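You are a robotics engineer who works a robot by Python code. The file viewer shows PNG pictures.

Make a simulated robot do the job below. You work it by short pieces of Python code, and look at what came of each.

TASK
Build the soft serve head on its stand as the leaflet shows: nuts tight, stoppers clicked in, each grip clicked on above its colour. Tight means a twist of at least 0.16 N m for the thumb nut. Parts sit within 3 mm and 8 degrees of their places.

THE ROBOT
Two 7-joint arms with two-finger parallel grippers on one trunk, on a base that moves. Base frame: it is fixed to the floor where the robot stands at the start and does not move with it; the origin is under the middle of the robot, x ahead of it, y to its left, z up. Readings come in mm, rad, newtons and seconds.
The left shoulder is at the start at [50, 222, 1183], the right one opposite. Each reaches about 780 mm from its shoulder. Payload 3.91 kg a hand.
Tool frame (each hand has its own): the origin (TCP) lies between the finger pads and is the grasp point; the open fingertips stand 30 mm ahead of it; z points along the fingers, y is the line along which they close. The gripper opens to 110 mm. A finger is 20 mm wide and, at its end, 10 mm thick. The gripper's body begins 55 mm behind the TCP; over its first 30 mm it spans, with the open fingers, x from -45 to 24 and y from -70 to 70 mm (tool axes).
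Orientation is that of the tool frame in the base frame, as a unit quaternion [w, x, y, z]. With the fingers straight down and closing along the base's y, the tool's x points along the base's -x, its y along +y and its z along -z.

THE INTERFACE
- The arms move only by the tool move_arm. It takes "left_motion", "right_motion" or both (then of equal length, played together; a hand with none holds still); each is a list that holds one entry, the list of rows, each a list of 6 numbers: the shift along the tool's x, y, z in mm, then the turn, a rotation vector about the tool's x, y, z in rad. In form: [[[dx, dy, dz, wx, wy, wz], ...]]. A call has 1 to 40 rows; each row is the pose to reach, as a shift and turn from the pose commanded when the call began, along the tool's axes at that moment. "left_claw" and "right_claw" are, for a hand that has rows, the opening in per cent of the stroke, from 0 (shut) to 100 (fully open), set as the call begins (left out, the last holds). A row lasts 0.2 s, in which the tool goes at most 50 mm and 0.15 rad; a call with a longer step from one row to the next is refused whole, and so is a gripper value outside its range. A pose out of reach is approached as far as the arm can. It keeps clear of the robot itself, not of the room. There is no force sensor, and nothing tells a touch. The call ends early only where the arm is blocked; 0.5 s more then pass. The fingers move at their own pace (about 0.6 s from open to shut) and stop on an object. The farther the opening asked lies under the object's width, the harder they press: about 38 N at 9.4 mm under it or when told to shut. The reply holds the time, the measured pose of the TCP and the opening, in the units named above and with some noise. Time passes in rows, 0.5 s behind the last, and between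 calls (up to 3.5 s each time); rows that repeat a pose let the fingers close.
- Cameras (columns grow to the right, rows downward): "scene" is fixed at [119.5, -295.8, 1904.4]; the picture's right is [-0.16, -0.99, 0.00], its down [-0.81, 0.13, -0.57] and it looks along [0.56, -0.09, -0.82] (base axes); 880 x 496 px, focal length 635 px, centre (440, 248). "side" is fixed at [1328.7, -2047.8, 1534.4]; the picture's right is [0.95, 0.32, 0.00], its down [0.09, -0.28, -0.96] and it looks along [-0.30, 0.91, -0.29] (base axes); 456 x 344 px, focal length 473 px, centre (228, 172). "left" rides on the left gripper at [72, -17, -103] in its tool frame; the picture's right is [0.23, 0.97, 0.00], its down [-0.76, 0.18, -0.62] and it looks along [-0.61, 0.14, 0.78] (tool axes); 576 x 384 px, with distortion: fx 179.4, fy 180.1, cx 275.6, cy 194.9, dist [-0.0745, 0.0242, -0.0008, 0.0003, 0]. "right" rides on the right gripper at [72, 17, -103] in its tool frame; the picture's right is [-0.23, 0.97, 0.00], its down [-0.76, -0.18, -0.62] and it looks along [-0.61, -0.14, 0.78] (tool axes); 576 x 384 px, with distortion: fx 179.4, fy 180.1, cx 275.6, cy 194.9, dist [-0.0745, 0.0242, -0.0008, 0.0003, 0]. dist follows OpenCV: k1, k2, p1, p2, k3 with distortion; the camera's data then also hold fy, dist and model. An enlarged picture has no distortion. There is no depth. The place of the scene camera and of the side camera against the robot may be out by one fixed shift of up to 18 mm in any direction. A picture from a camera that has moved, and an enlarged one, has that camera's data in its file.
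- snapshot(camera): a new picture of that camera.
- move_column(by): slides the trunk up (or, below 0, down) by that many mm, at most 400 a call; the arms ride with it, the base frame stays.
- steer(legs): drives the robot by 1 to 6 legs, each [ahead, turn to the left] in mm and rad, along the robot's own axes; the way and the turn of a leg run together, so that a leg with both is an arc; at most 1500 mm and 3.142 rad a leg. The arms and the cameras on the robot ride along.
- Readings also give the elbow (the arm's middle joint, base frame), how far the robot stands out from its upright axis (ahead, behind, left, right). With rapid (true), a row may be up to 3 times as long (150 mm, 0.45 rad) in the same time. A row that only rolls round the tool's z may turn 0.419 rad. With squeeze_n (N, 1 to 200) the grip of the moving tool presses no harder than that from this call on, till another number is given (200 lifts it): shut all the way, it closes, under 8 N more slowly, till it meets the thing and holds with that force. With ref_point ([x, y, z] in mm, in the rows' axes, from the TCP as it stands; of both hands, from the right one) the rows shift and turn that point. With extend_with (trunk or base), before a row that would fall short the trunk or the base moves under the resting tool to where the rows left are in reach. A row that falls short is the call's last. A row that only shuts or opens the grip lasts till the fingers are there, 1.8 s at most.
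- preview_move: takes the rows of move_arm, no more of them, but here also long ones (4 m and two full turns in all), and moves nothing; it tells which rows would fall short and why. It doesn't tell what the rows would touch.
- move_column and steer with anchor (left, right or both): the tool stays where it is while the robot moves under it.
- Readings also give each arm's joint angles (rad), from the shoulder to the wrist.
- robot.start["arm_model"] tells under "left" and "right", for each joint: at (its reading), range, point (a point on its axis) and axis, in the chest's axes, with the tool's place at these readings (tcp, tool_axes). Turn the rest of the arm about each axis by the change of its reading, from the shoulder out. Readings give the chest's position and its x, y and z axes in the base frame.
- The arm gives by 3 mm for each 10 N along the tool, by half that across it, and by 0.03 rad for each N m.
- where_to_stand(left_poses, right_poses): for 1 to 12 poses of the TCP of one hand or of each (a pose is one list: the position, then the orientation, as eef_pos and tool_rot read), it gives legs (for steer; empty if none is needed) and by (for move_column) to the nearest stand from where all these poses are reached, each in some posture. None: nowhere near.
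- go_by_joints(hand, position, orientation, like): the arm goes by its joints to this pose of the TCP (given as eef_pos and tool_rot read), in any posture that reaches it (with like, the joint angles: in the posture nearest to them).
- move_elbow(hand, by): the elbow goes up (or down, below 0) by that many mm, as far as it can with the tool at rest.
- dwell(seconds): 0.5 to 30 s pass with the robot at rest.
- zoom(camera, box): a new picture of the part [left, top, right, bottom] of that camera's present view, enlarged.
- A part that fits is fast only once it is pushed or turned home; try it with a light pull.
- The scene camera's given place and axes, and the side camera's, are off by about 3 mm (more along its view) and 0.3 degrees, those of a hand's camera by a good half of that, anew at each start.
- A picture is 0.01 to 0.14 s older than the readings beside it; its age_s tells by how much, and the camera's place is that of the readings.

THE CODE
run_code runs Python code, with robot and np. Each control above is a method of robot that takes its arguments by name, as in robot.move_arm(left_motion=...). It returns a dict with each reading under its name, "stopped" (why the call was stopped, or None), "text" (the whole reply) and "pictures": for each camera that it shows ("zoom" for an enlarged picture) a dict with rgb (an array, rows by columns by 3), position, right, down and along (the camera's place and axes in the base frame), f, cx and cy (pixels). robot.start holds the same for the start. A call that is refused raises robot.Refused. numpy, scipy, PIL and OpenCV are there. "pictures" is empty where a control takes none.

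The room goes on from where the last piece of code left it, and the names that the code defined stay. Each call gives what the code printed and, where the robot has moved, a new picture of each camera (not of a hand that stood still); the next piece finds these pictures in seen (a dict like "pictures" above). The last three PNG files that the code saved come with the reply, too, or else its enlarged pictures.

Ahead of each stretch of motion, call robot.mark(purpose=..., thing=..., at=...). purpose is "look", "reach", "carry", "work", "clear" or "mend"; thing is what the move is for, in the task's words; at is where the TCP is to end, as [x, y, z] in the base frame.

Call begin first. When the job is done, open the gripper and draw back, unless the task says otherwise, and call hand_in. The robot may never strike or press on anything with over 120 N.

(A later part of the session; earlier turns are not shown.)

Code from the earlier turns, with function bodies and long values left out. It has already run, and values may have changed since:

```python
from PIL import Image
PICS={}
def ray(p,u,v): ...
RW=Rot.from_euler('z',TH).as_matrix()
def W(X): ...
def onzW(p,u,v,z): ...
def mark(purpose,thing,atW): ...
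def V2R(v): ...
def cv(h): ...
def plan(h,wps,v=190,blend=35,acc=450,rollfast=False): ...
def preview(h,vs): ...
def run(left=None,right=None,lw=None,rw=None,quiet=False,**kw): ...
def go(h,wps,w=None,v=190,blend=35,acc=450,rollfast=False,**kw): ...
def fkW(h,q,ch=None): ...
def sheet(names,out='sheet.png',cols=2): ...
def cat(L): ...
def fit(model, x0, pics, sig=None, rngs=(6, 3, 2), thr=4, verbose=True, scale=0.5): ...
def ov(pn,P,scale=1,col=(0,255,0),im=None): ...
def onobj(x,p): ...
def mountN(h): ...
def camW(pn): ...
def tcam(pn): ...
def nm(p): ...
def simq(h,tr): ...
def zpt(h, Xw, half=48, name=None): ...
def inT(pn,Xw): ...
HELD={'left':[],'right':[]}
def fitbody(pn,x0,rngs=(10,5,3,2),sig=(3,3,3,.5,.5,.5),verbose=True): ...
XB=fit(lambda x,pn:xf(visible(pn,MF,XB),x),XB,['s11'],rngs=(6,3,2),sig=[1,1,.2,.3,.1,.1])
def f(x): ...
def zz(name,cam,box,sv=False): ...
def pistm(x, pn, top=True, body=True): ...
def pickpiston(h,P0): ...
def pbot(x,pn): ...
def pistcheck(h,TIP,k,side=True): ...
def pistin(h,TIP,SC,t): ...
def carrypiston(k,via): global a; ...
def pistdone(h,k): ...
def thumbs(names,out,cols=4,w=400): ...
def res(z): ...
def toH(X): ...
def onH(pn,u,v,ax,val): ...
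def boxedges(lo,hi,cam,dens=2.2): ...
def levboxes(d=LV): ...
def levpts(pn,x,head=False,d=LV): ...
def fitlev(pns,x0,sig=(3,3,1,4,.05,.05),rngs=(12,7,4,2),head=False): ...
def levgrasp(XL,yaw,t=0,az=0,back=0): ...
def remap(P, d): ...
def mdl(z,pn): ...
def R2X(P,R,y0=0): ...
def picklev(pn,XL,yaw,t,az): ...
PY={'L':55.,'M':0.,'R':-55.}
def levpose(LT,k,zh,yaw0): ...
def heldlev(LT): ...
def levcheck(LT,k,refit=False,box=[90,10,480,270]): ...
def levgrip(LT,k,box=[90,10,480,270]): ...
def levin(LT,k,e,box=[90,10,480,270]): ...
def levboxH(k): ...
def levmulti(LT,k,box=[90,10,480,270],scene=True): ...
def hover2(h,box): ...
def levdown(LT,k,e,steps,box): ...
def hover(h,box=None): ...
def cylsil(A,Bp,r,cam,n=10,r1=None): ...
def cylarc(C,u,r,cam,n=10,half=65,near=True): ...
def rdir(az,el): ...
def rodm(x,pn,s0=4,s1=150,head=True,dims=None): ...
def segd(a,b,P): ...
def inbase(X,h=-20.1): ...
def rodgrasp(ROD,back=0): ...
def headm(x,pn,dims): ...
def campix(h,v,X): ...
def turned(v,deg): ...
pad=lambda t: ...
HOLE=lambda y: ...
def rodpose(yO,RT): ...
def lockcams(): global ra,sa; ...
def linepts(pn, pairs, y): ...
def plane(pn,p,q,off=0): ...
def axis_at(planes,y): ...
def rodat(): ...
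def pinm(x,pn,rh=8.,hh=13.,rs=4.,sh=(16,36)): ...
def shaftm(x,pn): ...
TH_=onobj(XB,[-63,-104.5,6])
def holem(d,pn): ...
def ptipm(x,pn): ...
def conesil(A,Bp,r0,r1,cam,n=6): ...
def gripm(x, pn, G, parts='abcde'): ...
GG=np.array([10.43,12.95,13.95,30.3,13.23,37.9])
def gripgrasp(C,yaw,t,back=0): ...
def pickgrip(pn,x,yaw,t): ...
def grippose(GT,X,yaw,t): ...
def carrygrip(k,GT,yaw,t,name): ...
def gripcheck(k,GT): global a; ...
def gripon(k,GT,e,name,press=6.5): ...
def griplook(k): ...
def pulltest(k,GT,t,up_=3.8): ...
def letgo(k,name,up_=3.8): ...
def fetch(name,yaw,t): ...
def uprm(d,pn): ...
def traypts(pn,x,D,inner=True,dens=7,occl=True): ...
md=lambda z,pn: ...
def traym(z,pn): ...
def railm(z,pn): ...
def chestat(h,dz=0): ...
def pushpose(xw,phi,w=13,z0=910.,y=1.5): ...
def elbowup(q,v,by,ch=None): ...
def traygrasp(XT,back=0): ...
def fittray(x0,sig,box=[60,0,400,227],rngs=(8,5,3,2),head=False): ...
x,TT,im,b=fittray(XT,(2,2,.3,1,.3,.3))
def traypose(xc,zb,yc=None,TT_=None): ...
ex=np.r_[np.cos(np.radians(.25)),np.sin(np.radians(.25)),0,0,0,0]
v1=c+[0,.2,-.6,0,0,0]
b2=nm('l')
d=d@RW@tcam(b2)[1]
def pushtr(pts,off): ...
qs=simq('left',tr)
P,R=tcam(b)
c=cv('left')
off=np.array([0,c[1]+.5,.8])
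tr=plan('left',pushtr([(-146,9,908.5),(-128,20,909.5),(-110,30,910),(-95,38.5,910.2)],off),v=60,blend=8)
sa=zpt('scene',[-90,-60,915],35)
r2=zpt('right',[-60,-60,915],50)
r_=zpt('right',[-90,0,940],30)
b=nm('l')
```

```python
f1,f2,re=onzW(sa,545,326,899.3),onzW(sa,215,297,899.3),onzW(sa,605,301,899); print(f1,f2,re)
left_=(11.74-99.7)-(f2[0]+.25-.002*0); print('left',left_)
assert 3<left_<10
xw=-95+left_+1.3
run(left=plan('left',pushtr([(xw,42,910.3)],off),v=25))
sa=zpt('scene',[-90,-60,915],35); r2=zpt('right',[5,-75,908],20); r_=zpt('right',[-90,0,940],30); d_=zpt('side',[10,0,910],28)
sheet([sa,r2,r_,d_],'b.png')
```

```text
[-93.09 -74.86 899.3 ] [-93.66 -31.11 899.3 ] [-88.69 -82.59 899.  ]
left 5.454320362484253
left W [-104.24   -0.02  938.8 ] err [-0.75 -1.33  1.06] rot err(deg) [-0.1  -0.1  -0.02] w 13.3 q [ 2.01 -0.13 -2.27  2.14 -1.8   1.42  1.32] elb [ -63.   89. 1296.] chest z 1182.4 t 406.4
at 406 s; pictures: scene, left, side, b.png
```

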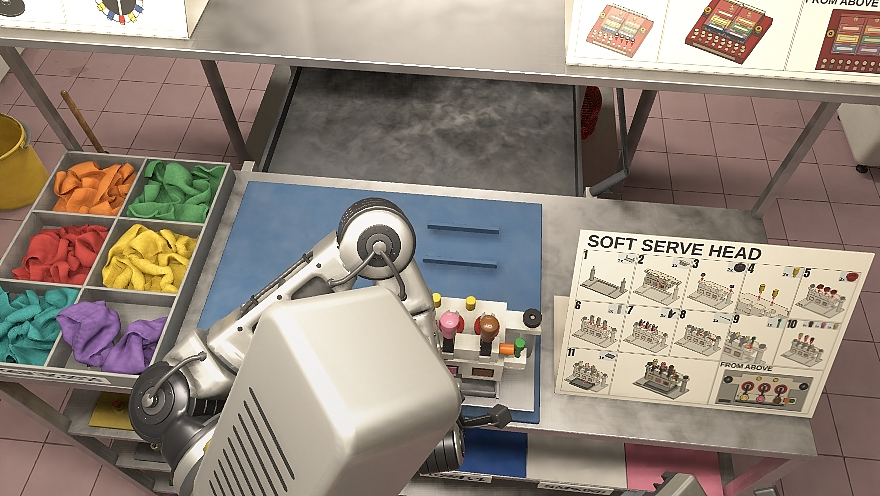

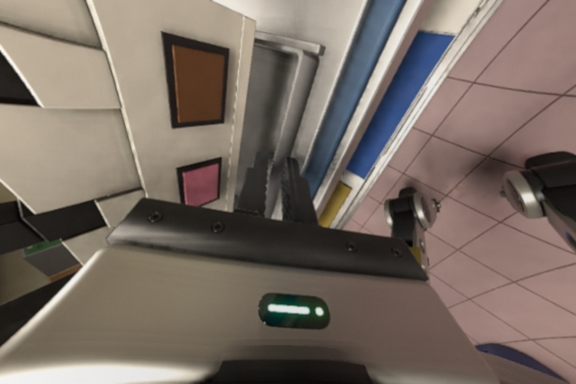

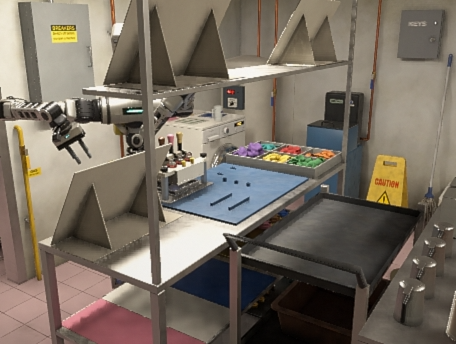

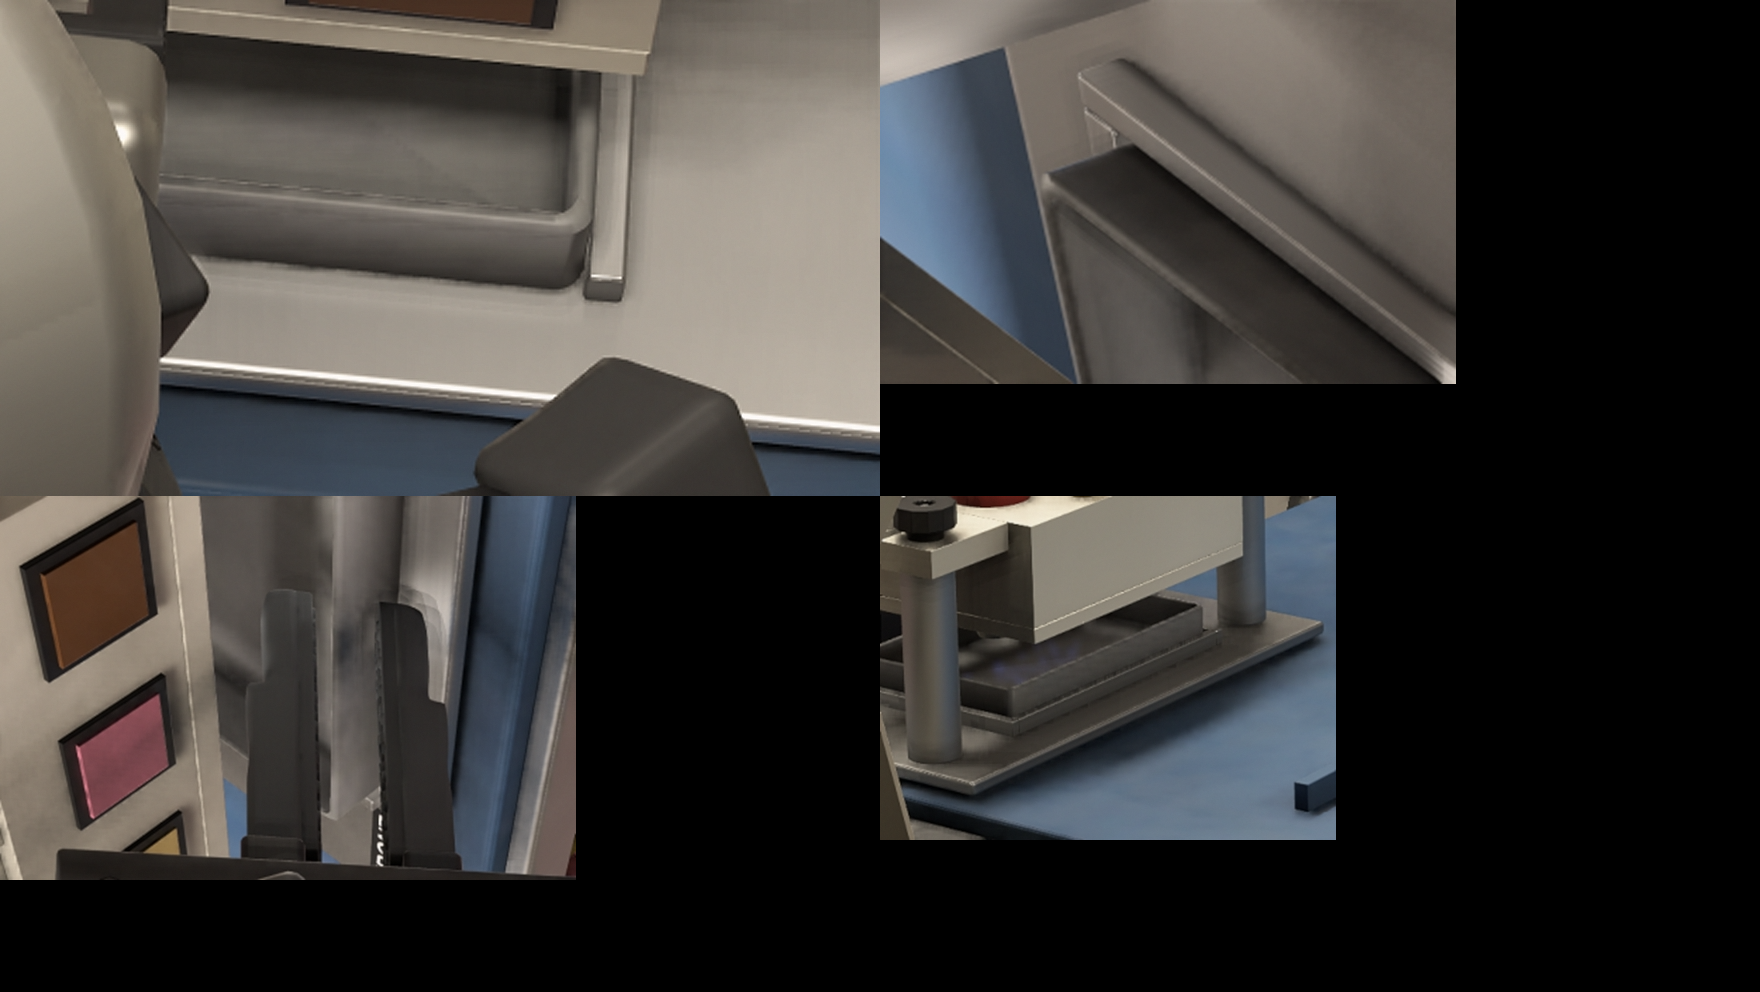

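```python
print(onzW(sa,545,288,899.3),onzW(sa,215,256,899.3))
c=cv('left'); back=-V2R(c)[:,2]; end=np.r_[-215,15,1070,90,10,0]
mark('clear','drip tray',end[:3])
tr=plan('left',[c+np.r_[back*6+[-1.5,0,0],0,0,0],c+np.r_[back*55+[-3,0,0],0,0,0],end],v=[40,90,160],blend=[3,20,0])
k=next(i for i,v in enumerate(tr) if v[0]<-150)
preview('left',tr); qs=simq('left',tr); print(k,len(tr),tr[k],min(min(segd(fkW('left',q)[2][3],fkW('left',q)[2][5],onobj(XB,[-68,y,108])) for y in(55,0,-55)) for q in qs))
run(left=tr[:k+1],quiet=True); run(left=tr[k+1:],lw=80)
sa=zpt('scene',[-40,-55,1000],95); r_=zpt('right',[-50,0,1000],95); d_=zpt('side',[-30,0,1010],55); b=nm('l'); zz(b,'left',[0,0,330,220])
sheet([sa,r_,d_,b],'b.png')
```

```text
[-87.84 -74.56 899.3 ] [-87.99 -30.65 899.3 ]
preview left every row is in reach
4 11 [-154.18    3.28  992.49   90.17   37.14    0.12] 110.61846811870075
left W [-212.97   15.24 1071.5 ] err [2.03 0.24 1.5 ] rot err(deg) [-0.23 -0.09 -0.11] w 80.1 q [ 2.11  0.2  -1.66  2.23 -1.22  1.43  1.06] elb [ -18.  171. 1335.] chest z 1182.4 t 409.4
at 409 s; pictures: scene, left, side, b.png
```

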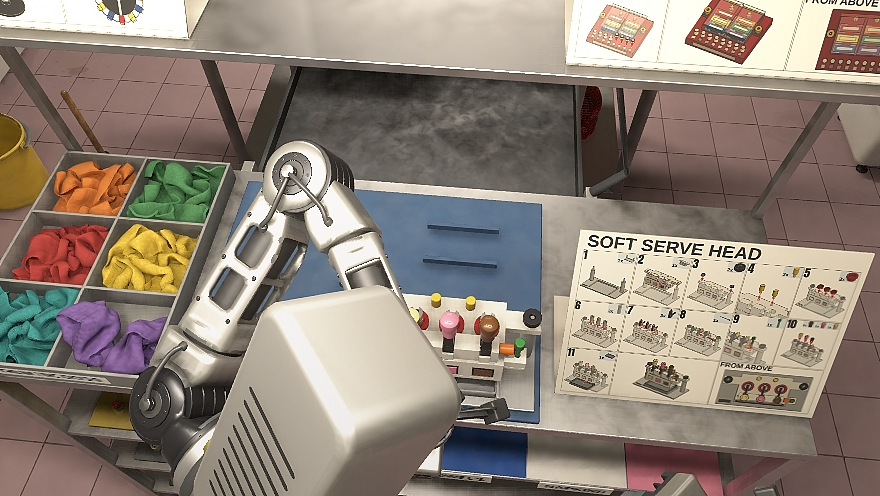

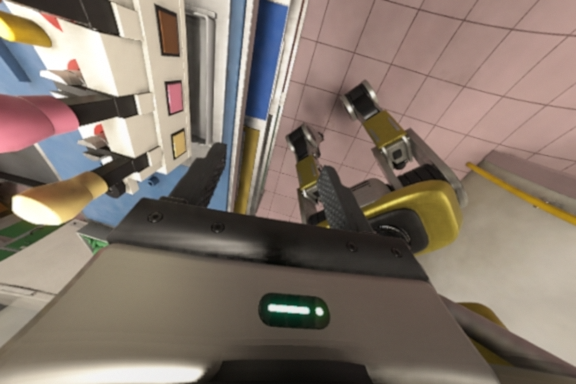

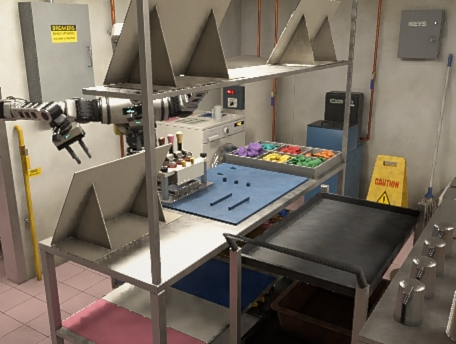

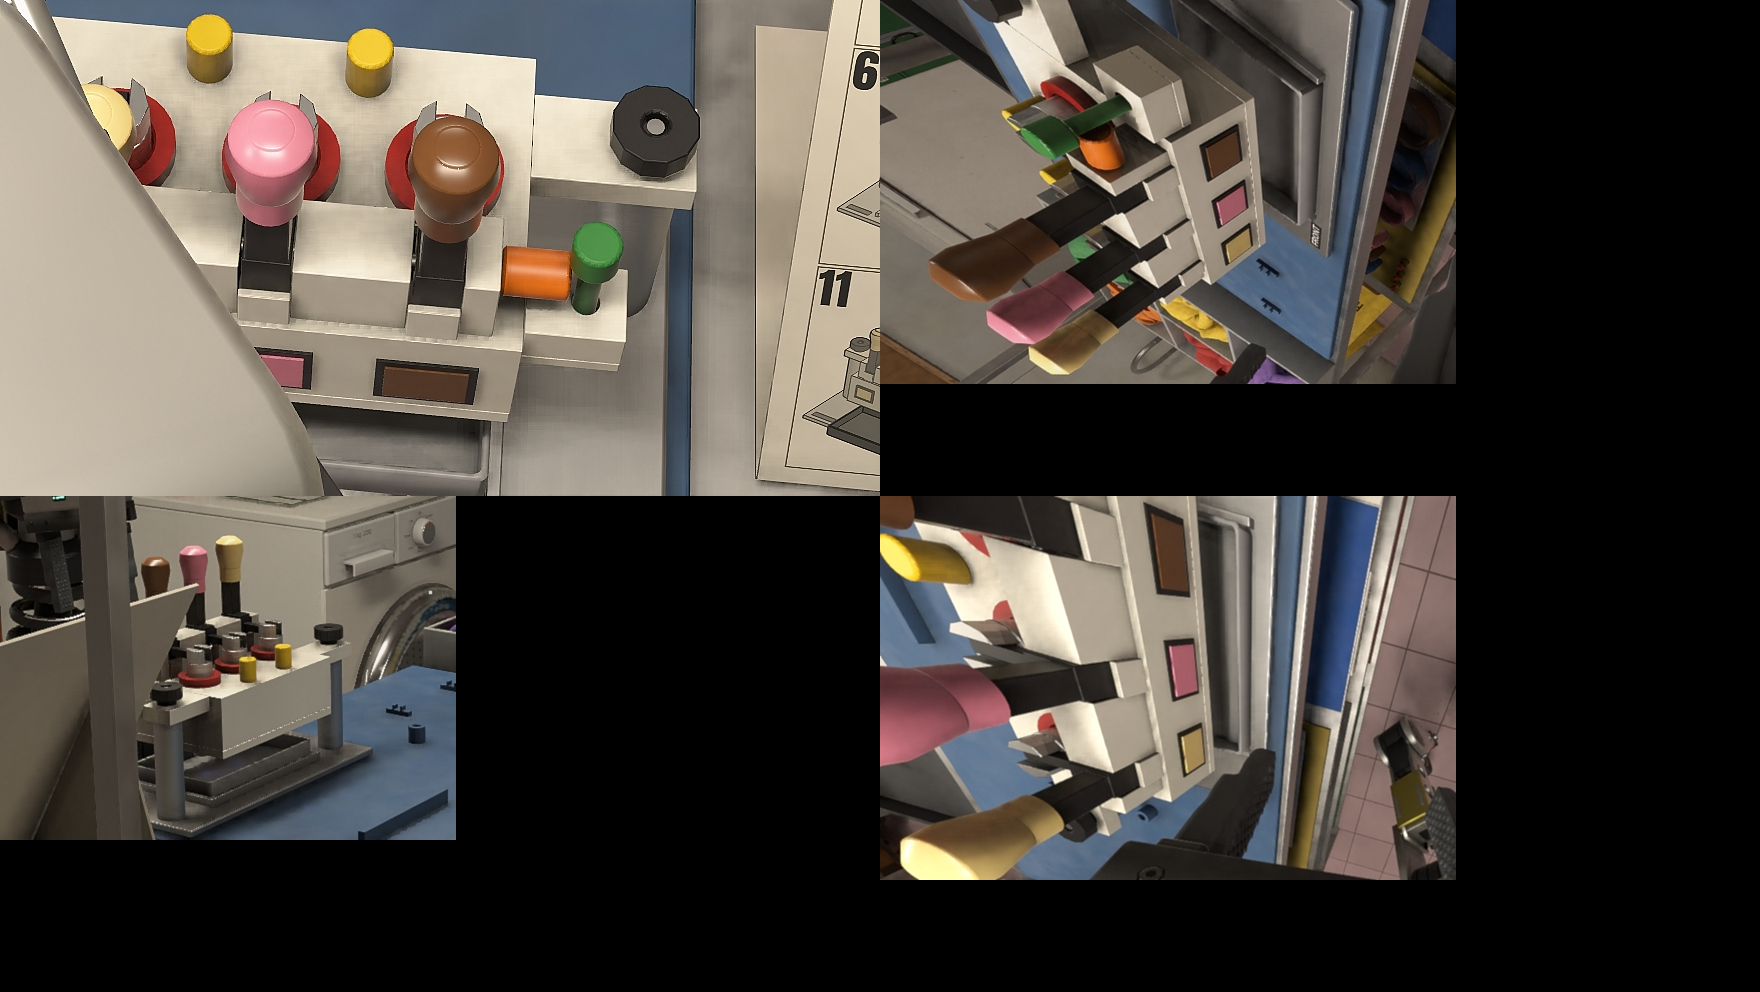

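```python
s1_=zpt('scene',[-90,-60,915],35); s2_=zpt('scene',[-50,-70,1060],60); xs=fitbody(s2_,XB,rngs=(8,5,3,2),sig=(2,2,2,.2,.1,.1)); dS=(xs-XB)[:3]
def pin2(x,pn):
    cam=camW(pn); u=np.r_[np.radians(x[2:4]),1]; u/=np.linalg.norm(u); T=TH_+dS+[x[0],x[1],0]+u*44.9
    return cat([cylarc(T-u*.4,u,7.5,cam,16,85,near=False),cylarc(T-u*12.8,u,7.8,cam,12,70),cylsil(T-u*43,T-u*32,3.87,cam,8)])
xp=fit(pin2,[0,0,0,0],[s2_],sig=[.7,.7,4,4],rngs=(14,8,4,2))
ims=ov(s2_,pin2(xp,s2_)[0])
for k in 'RM':
    C=onobj(XB,[-68.1,PY[k],71.5])+dS
    x=fit(lambda x,pn:gripm(np.r_[x[:2],C[2],x[2:]],pn,GG,'acef'),np.r_[C[:2],0,0],[s2_],sig=[1,1,2,2],rngs=(10,6,3)); print(k,'offset',x[:2]-C[:2],'tilt',x[2:]); ims=ov(s2_,gripm(np.r_[x[:2],C[2],x[2:]],s2_,GG,'acef')[0],im=ims)
d_=zpt('side',[-10,0,1030],32); d2=zpt('side',[10,0,910],28)
sheet([s1_,ims,d_,d2],'b.png')
```

```text
fit [   1.39    1.76 1008.47    0.21   -0.04   -0.05] | s_360 101/182 med 0.18
fit [-3.99  1.6   4.91 -1.99] | s_360 31/44 med 0.37
fit [-66.9  -54.16   0.17   0.41] | s_360 36/48 med 0.38
R offset [-0.23 -0.75] tilt [0.17 0.41]
fit [-66.92   1.21   0.19  -0.16] | s_360 35/48 med 0.30
M offset [-0.08 -0.38] tilt [ 0.19 -0.16]
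at 409 s; pictures: b.png
```

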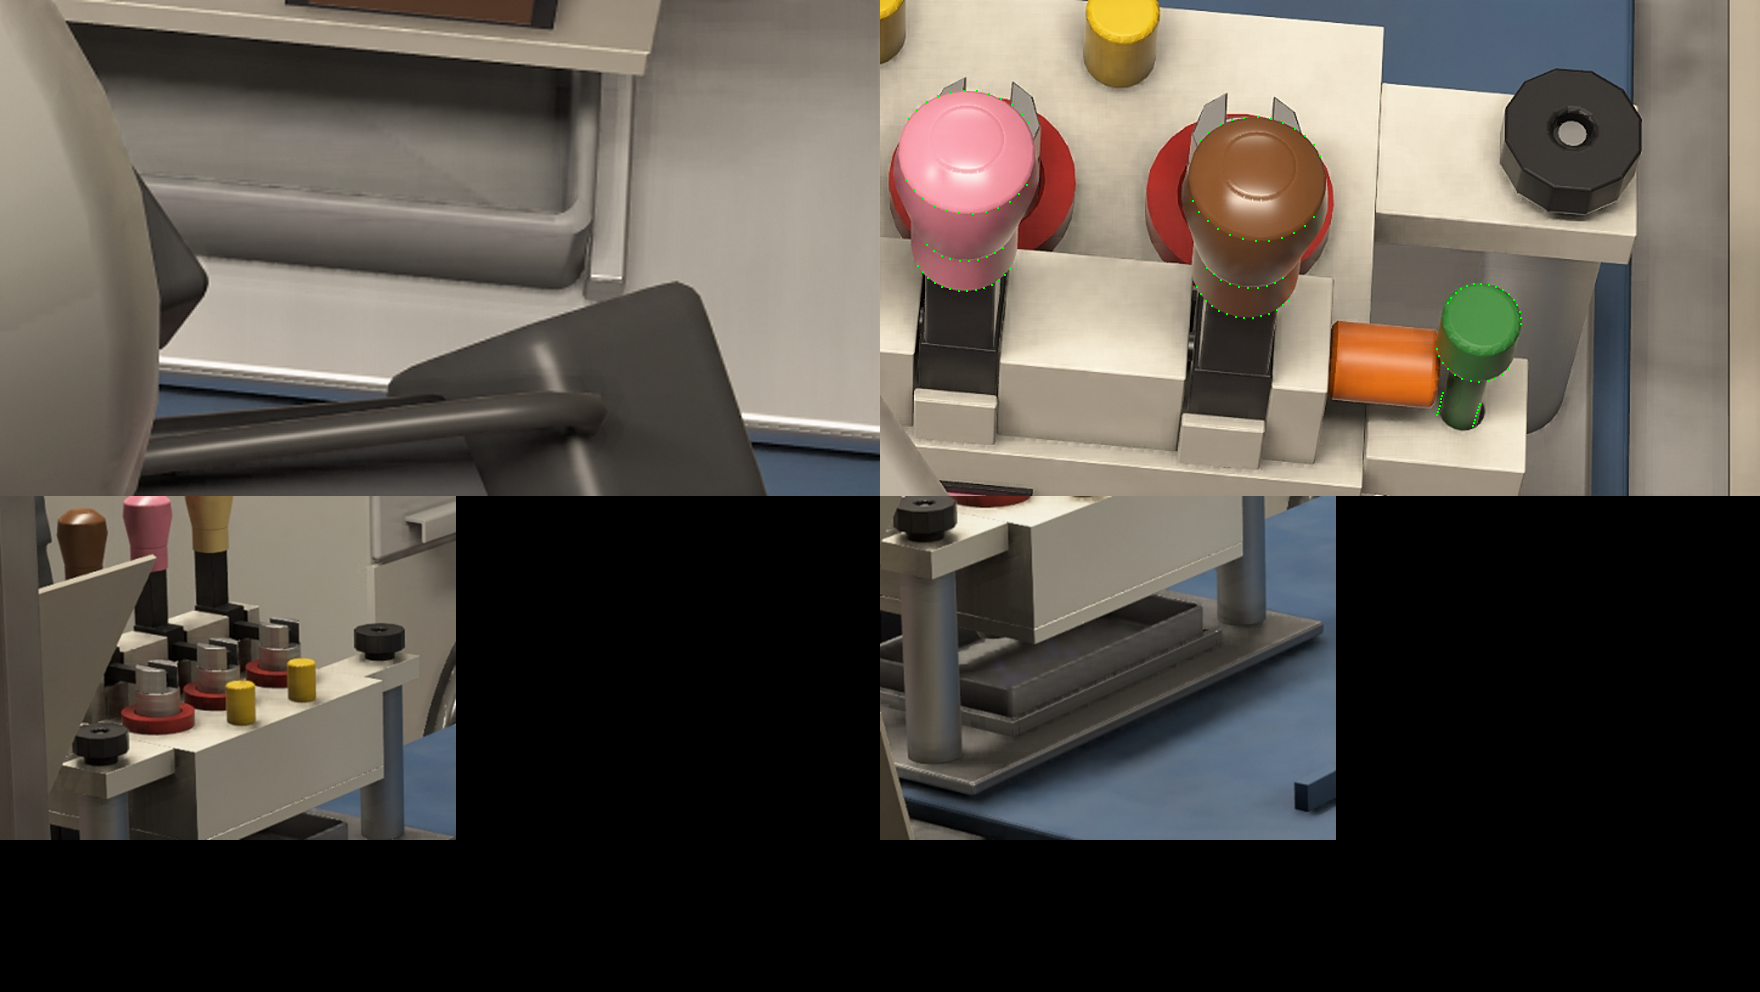

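```python
from PIL import Image
r = robot.snapshot(camera="scene")
Image.fromarray(r["pictures"]["scene"]["rgb"]).save("final_scene.png")
r2 = robot.snapshot(camera="side")
Image.fromarray(r2["pictures"]["side"]["rgb"]).save("final_side.png")
r3 = robot.snapshot(camera="right")
Image.fromarray(r3["pictures"]["right"]["rgb"]).resize((1152,768)).save("final_right.png")
print(r["text"][:1500])
```

```text
taken
at 409 s; pictures: final_scene.png, final_side.png, final_right.png
```

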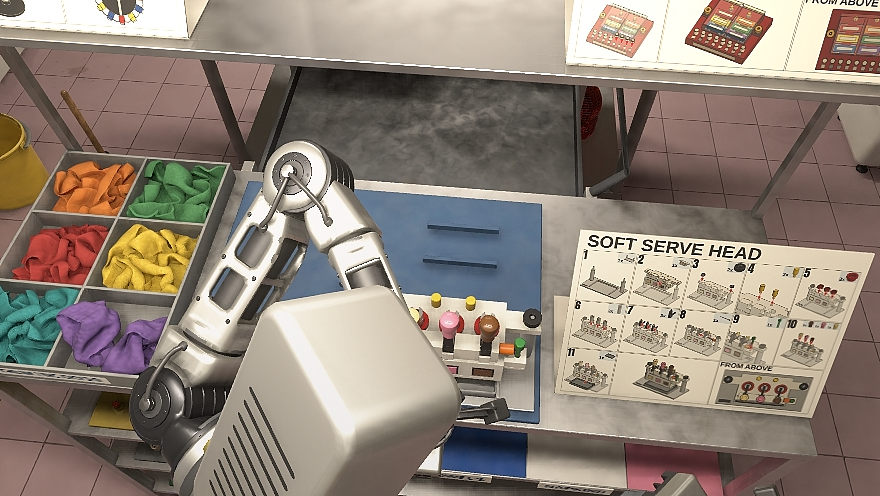

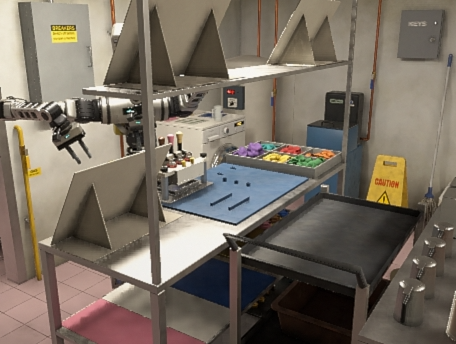

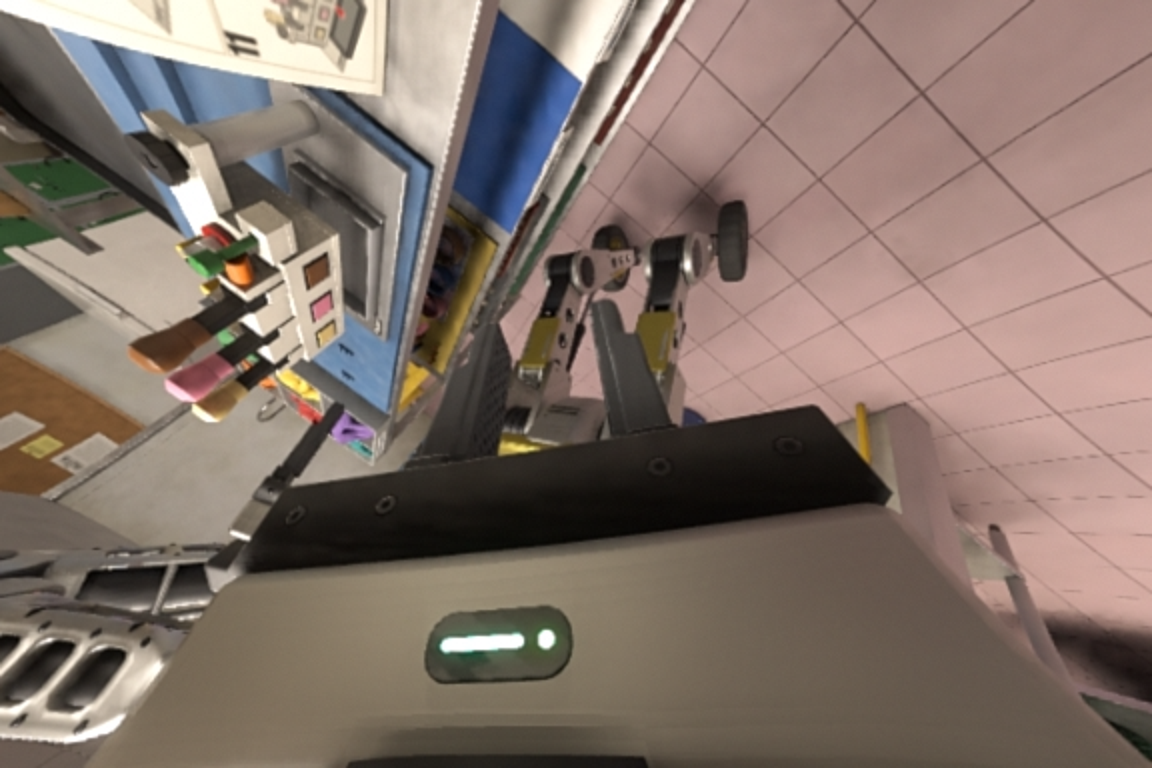

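Request:
hand_in()

```text
Handed in.
```

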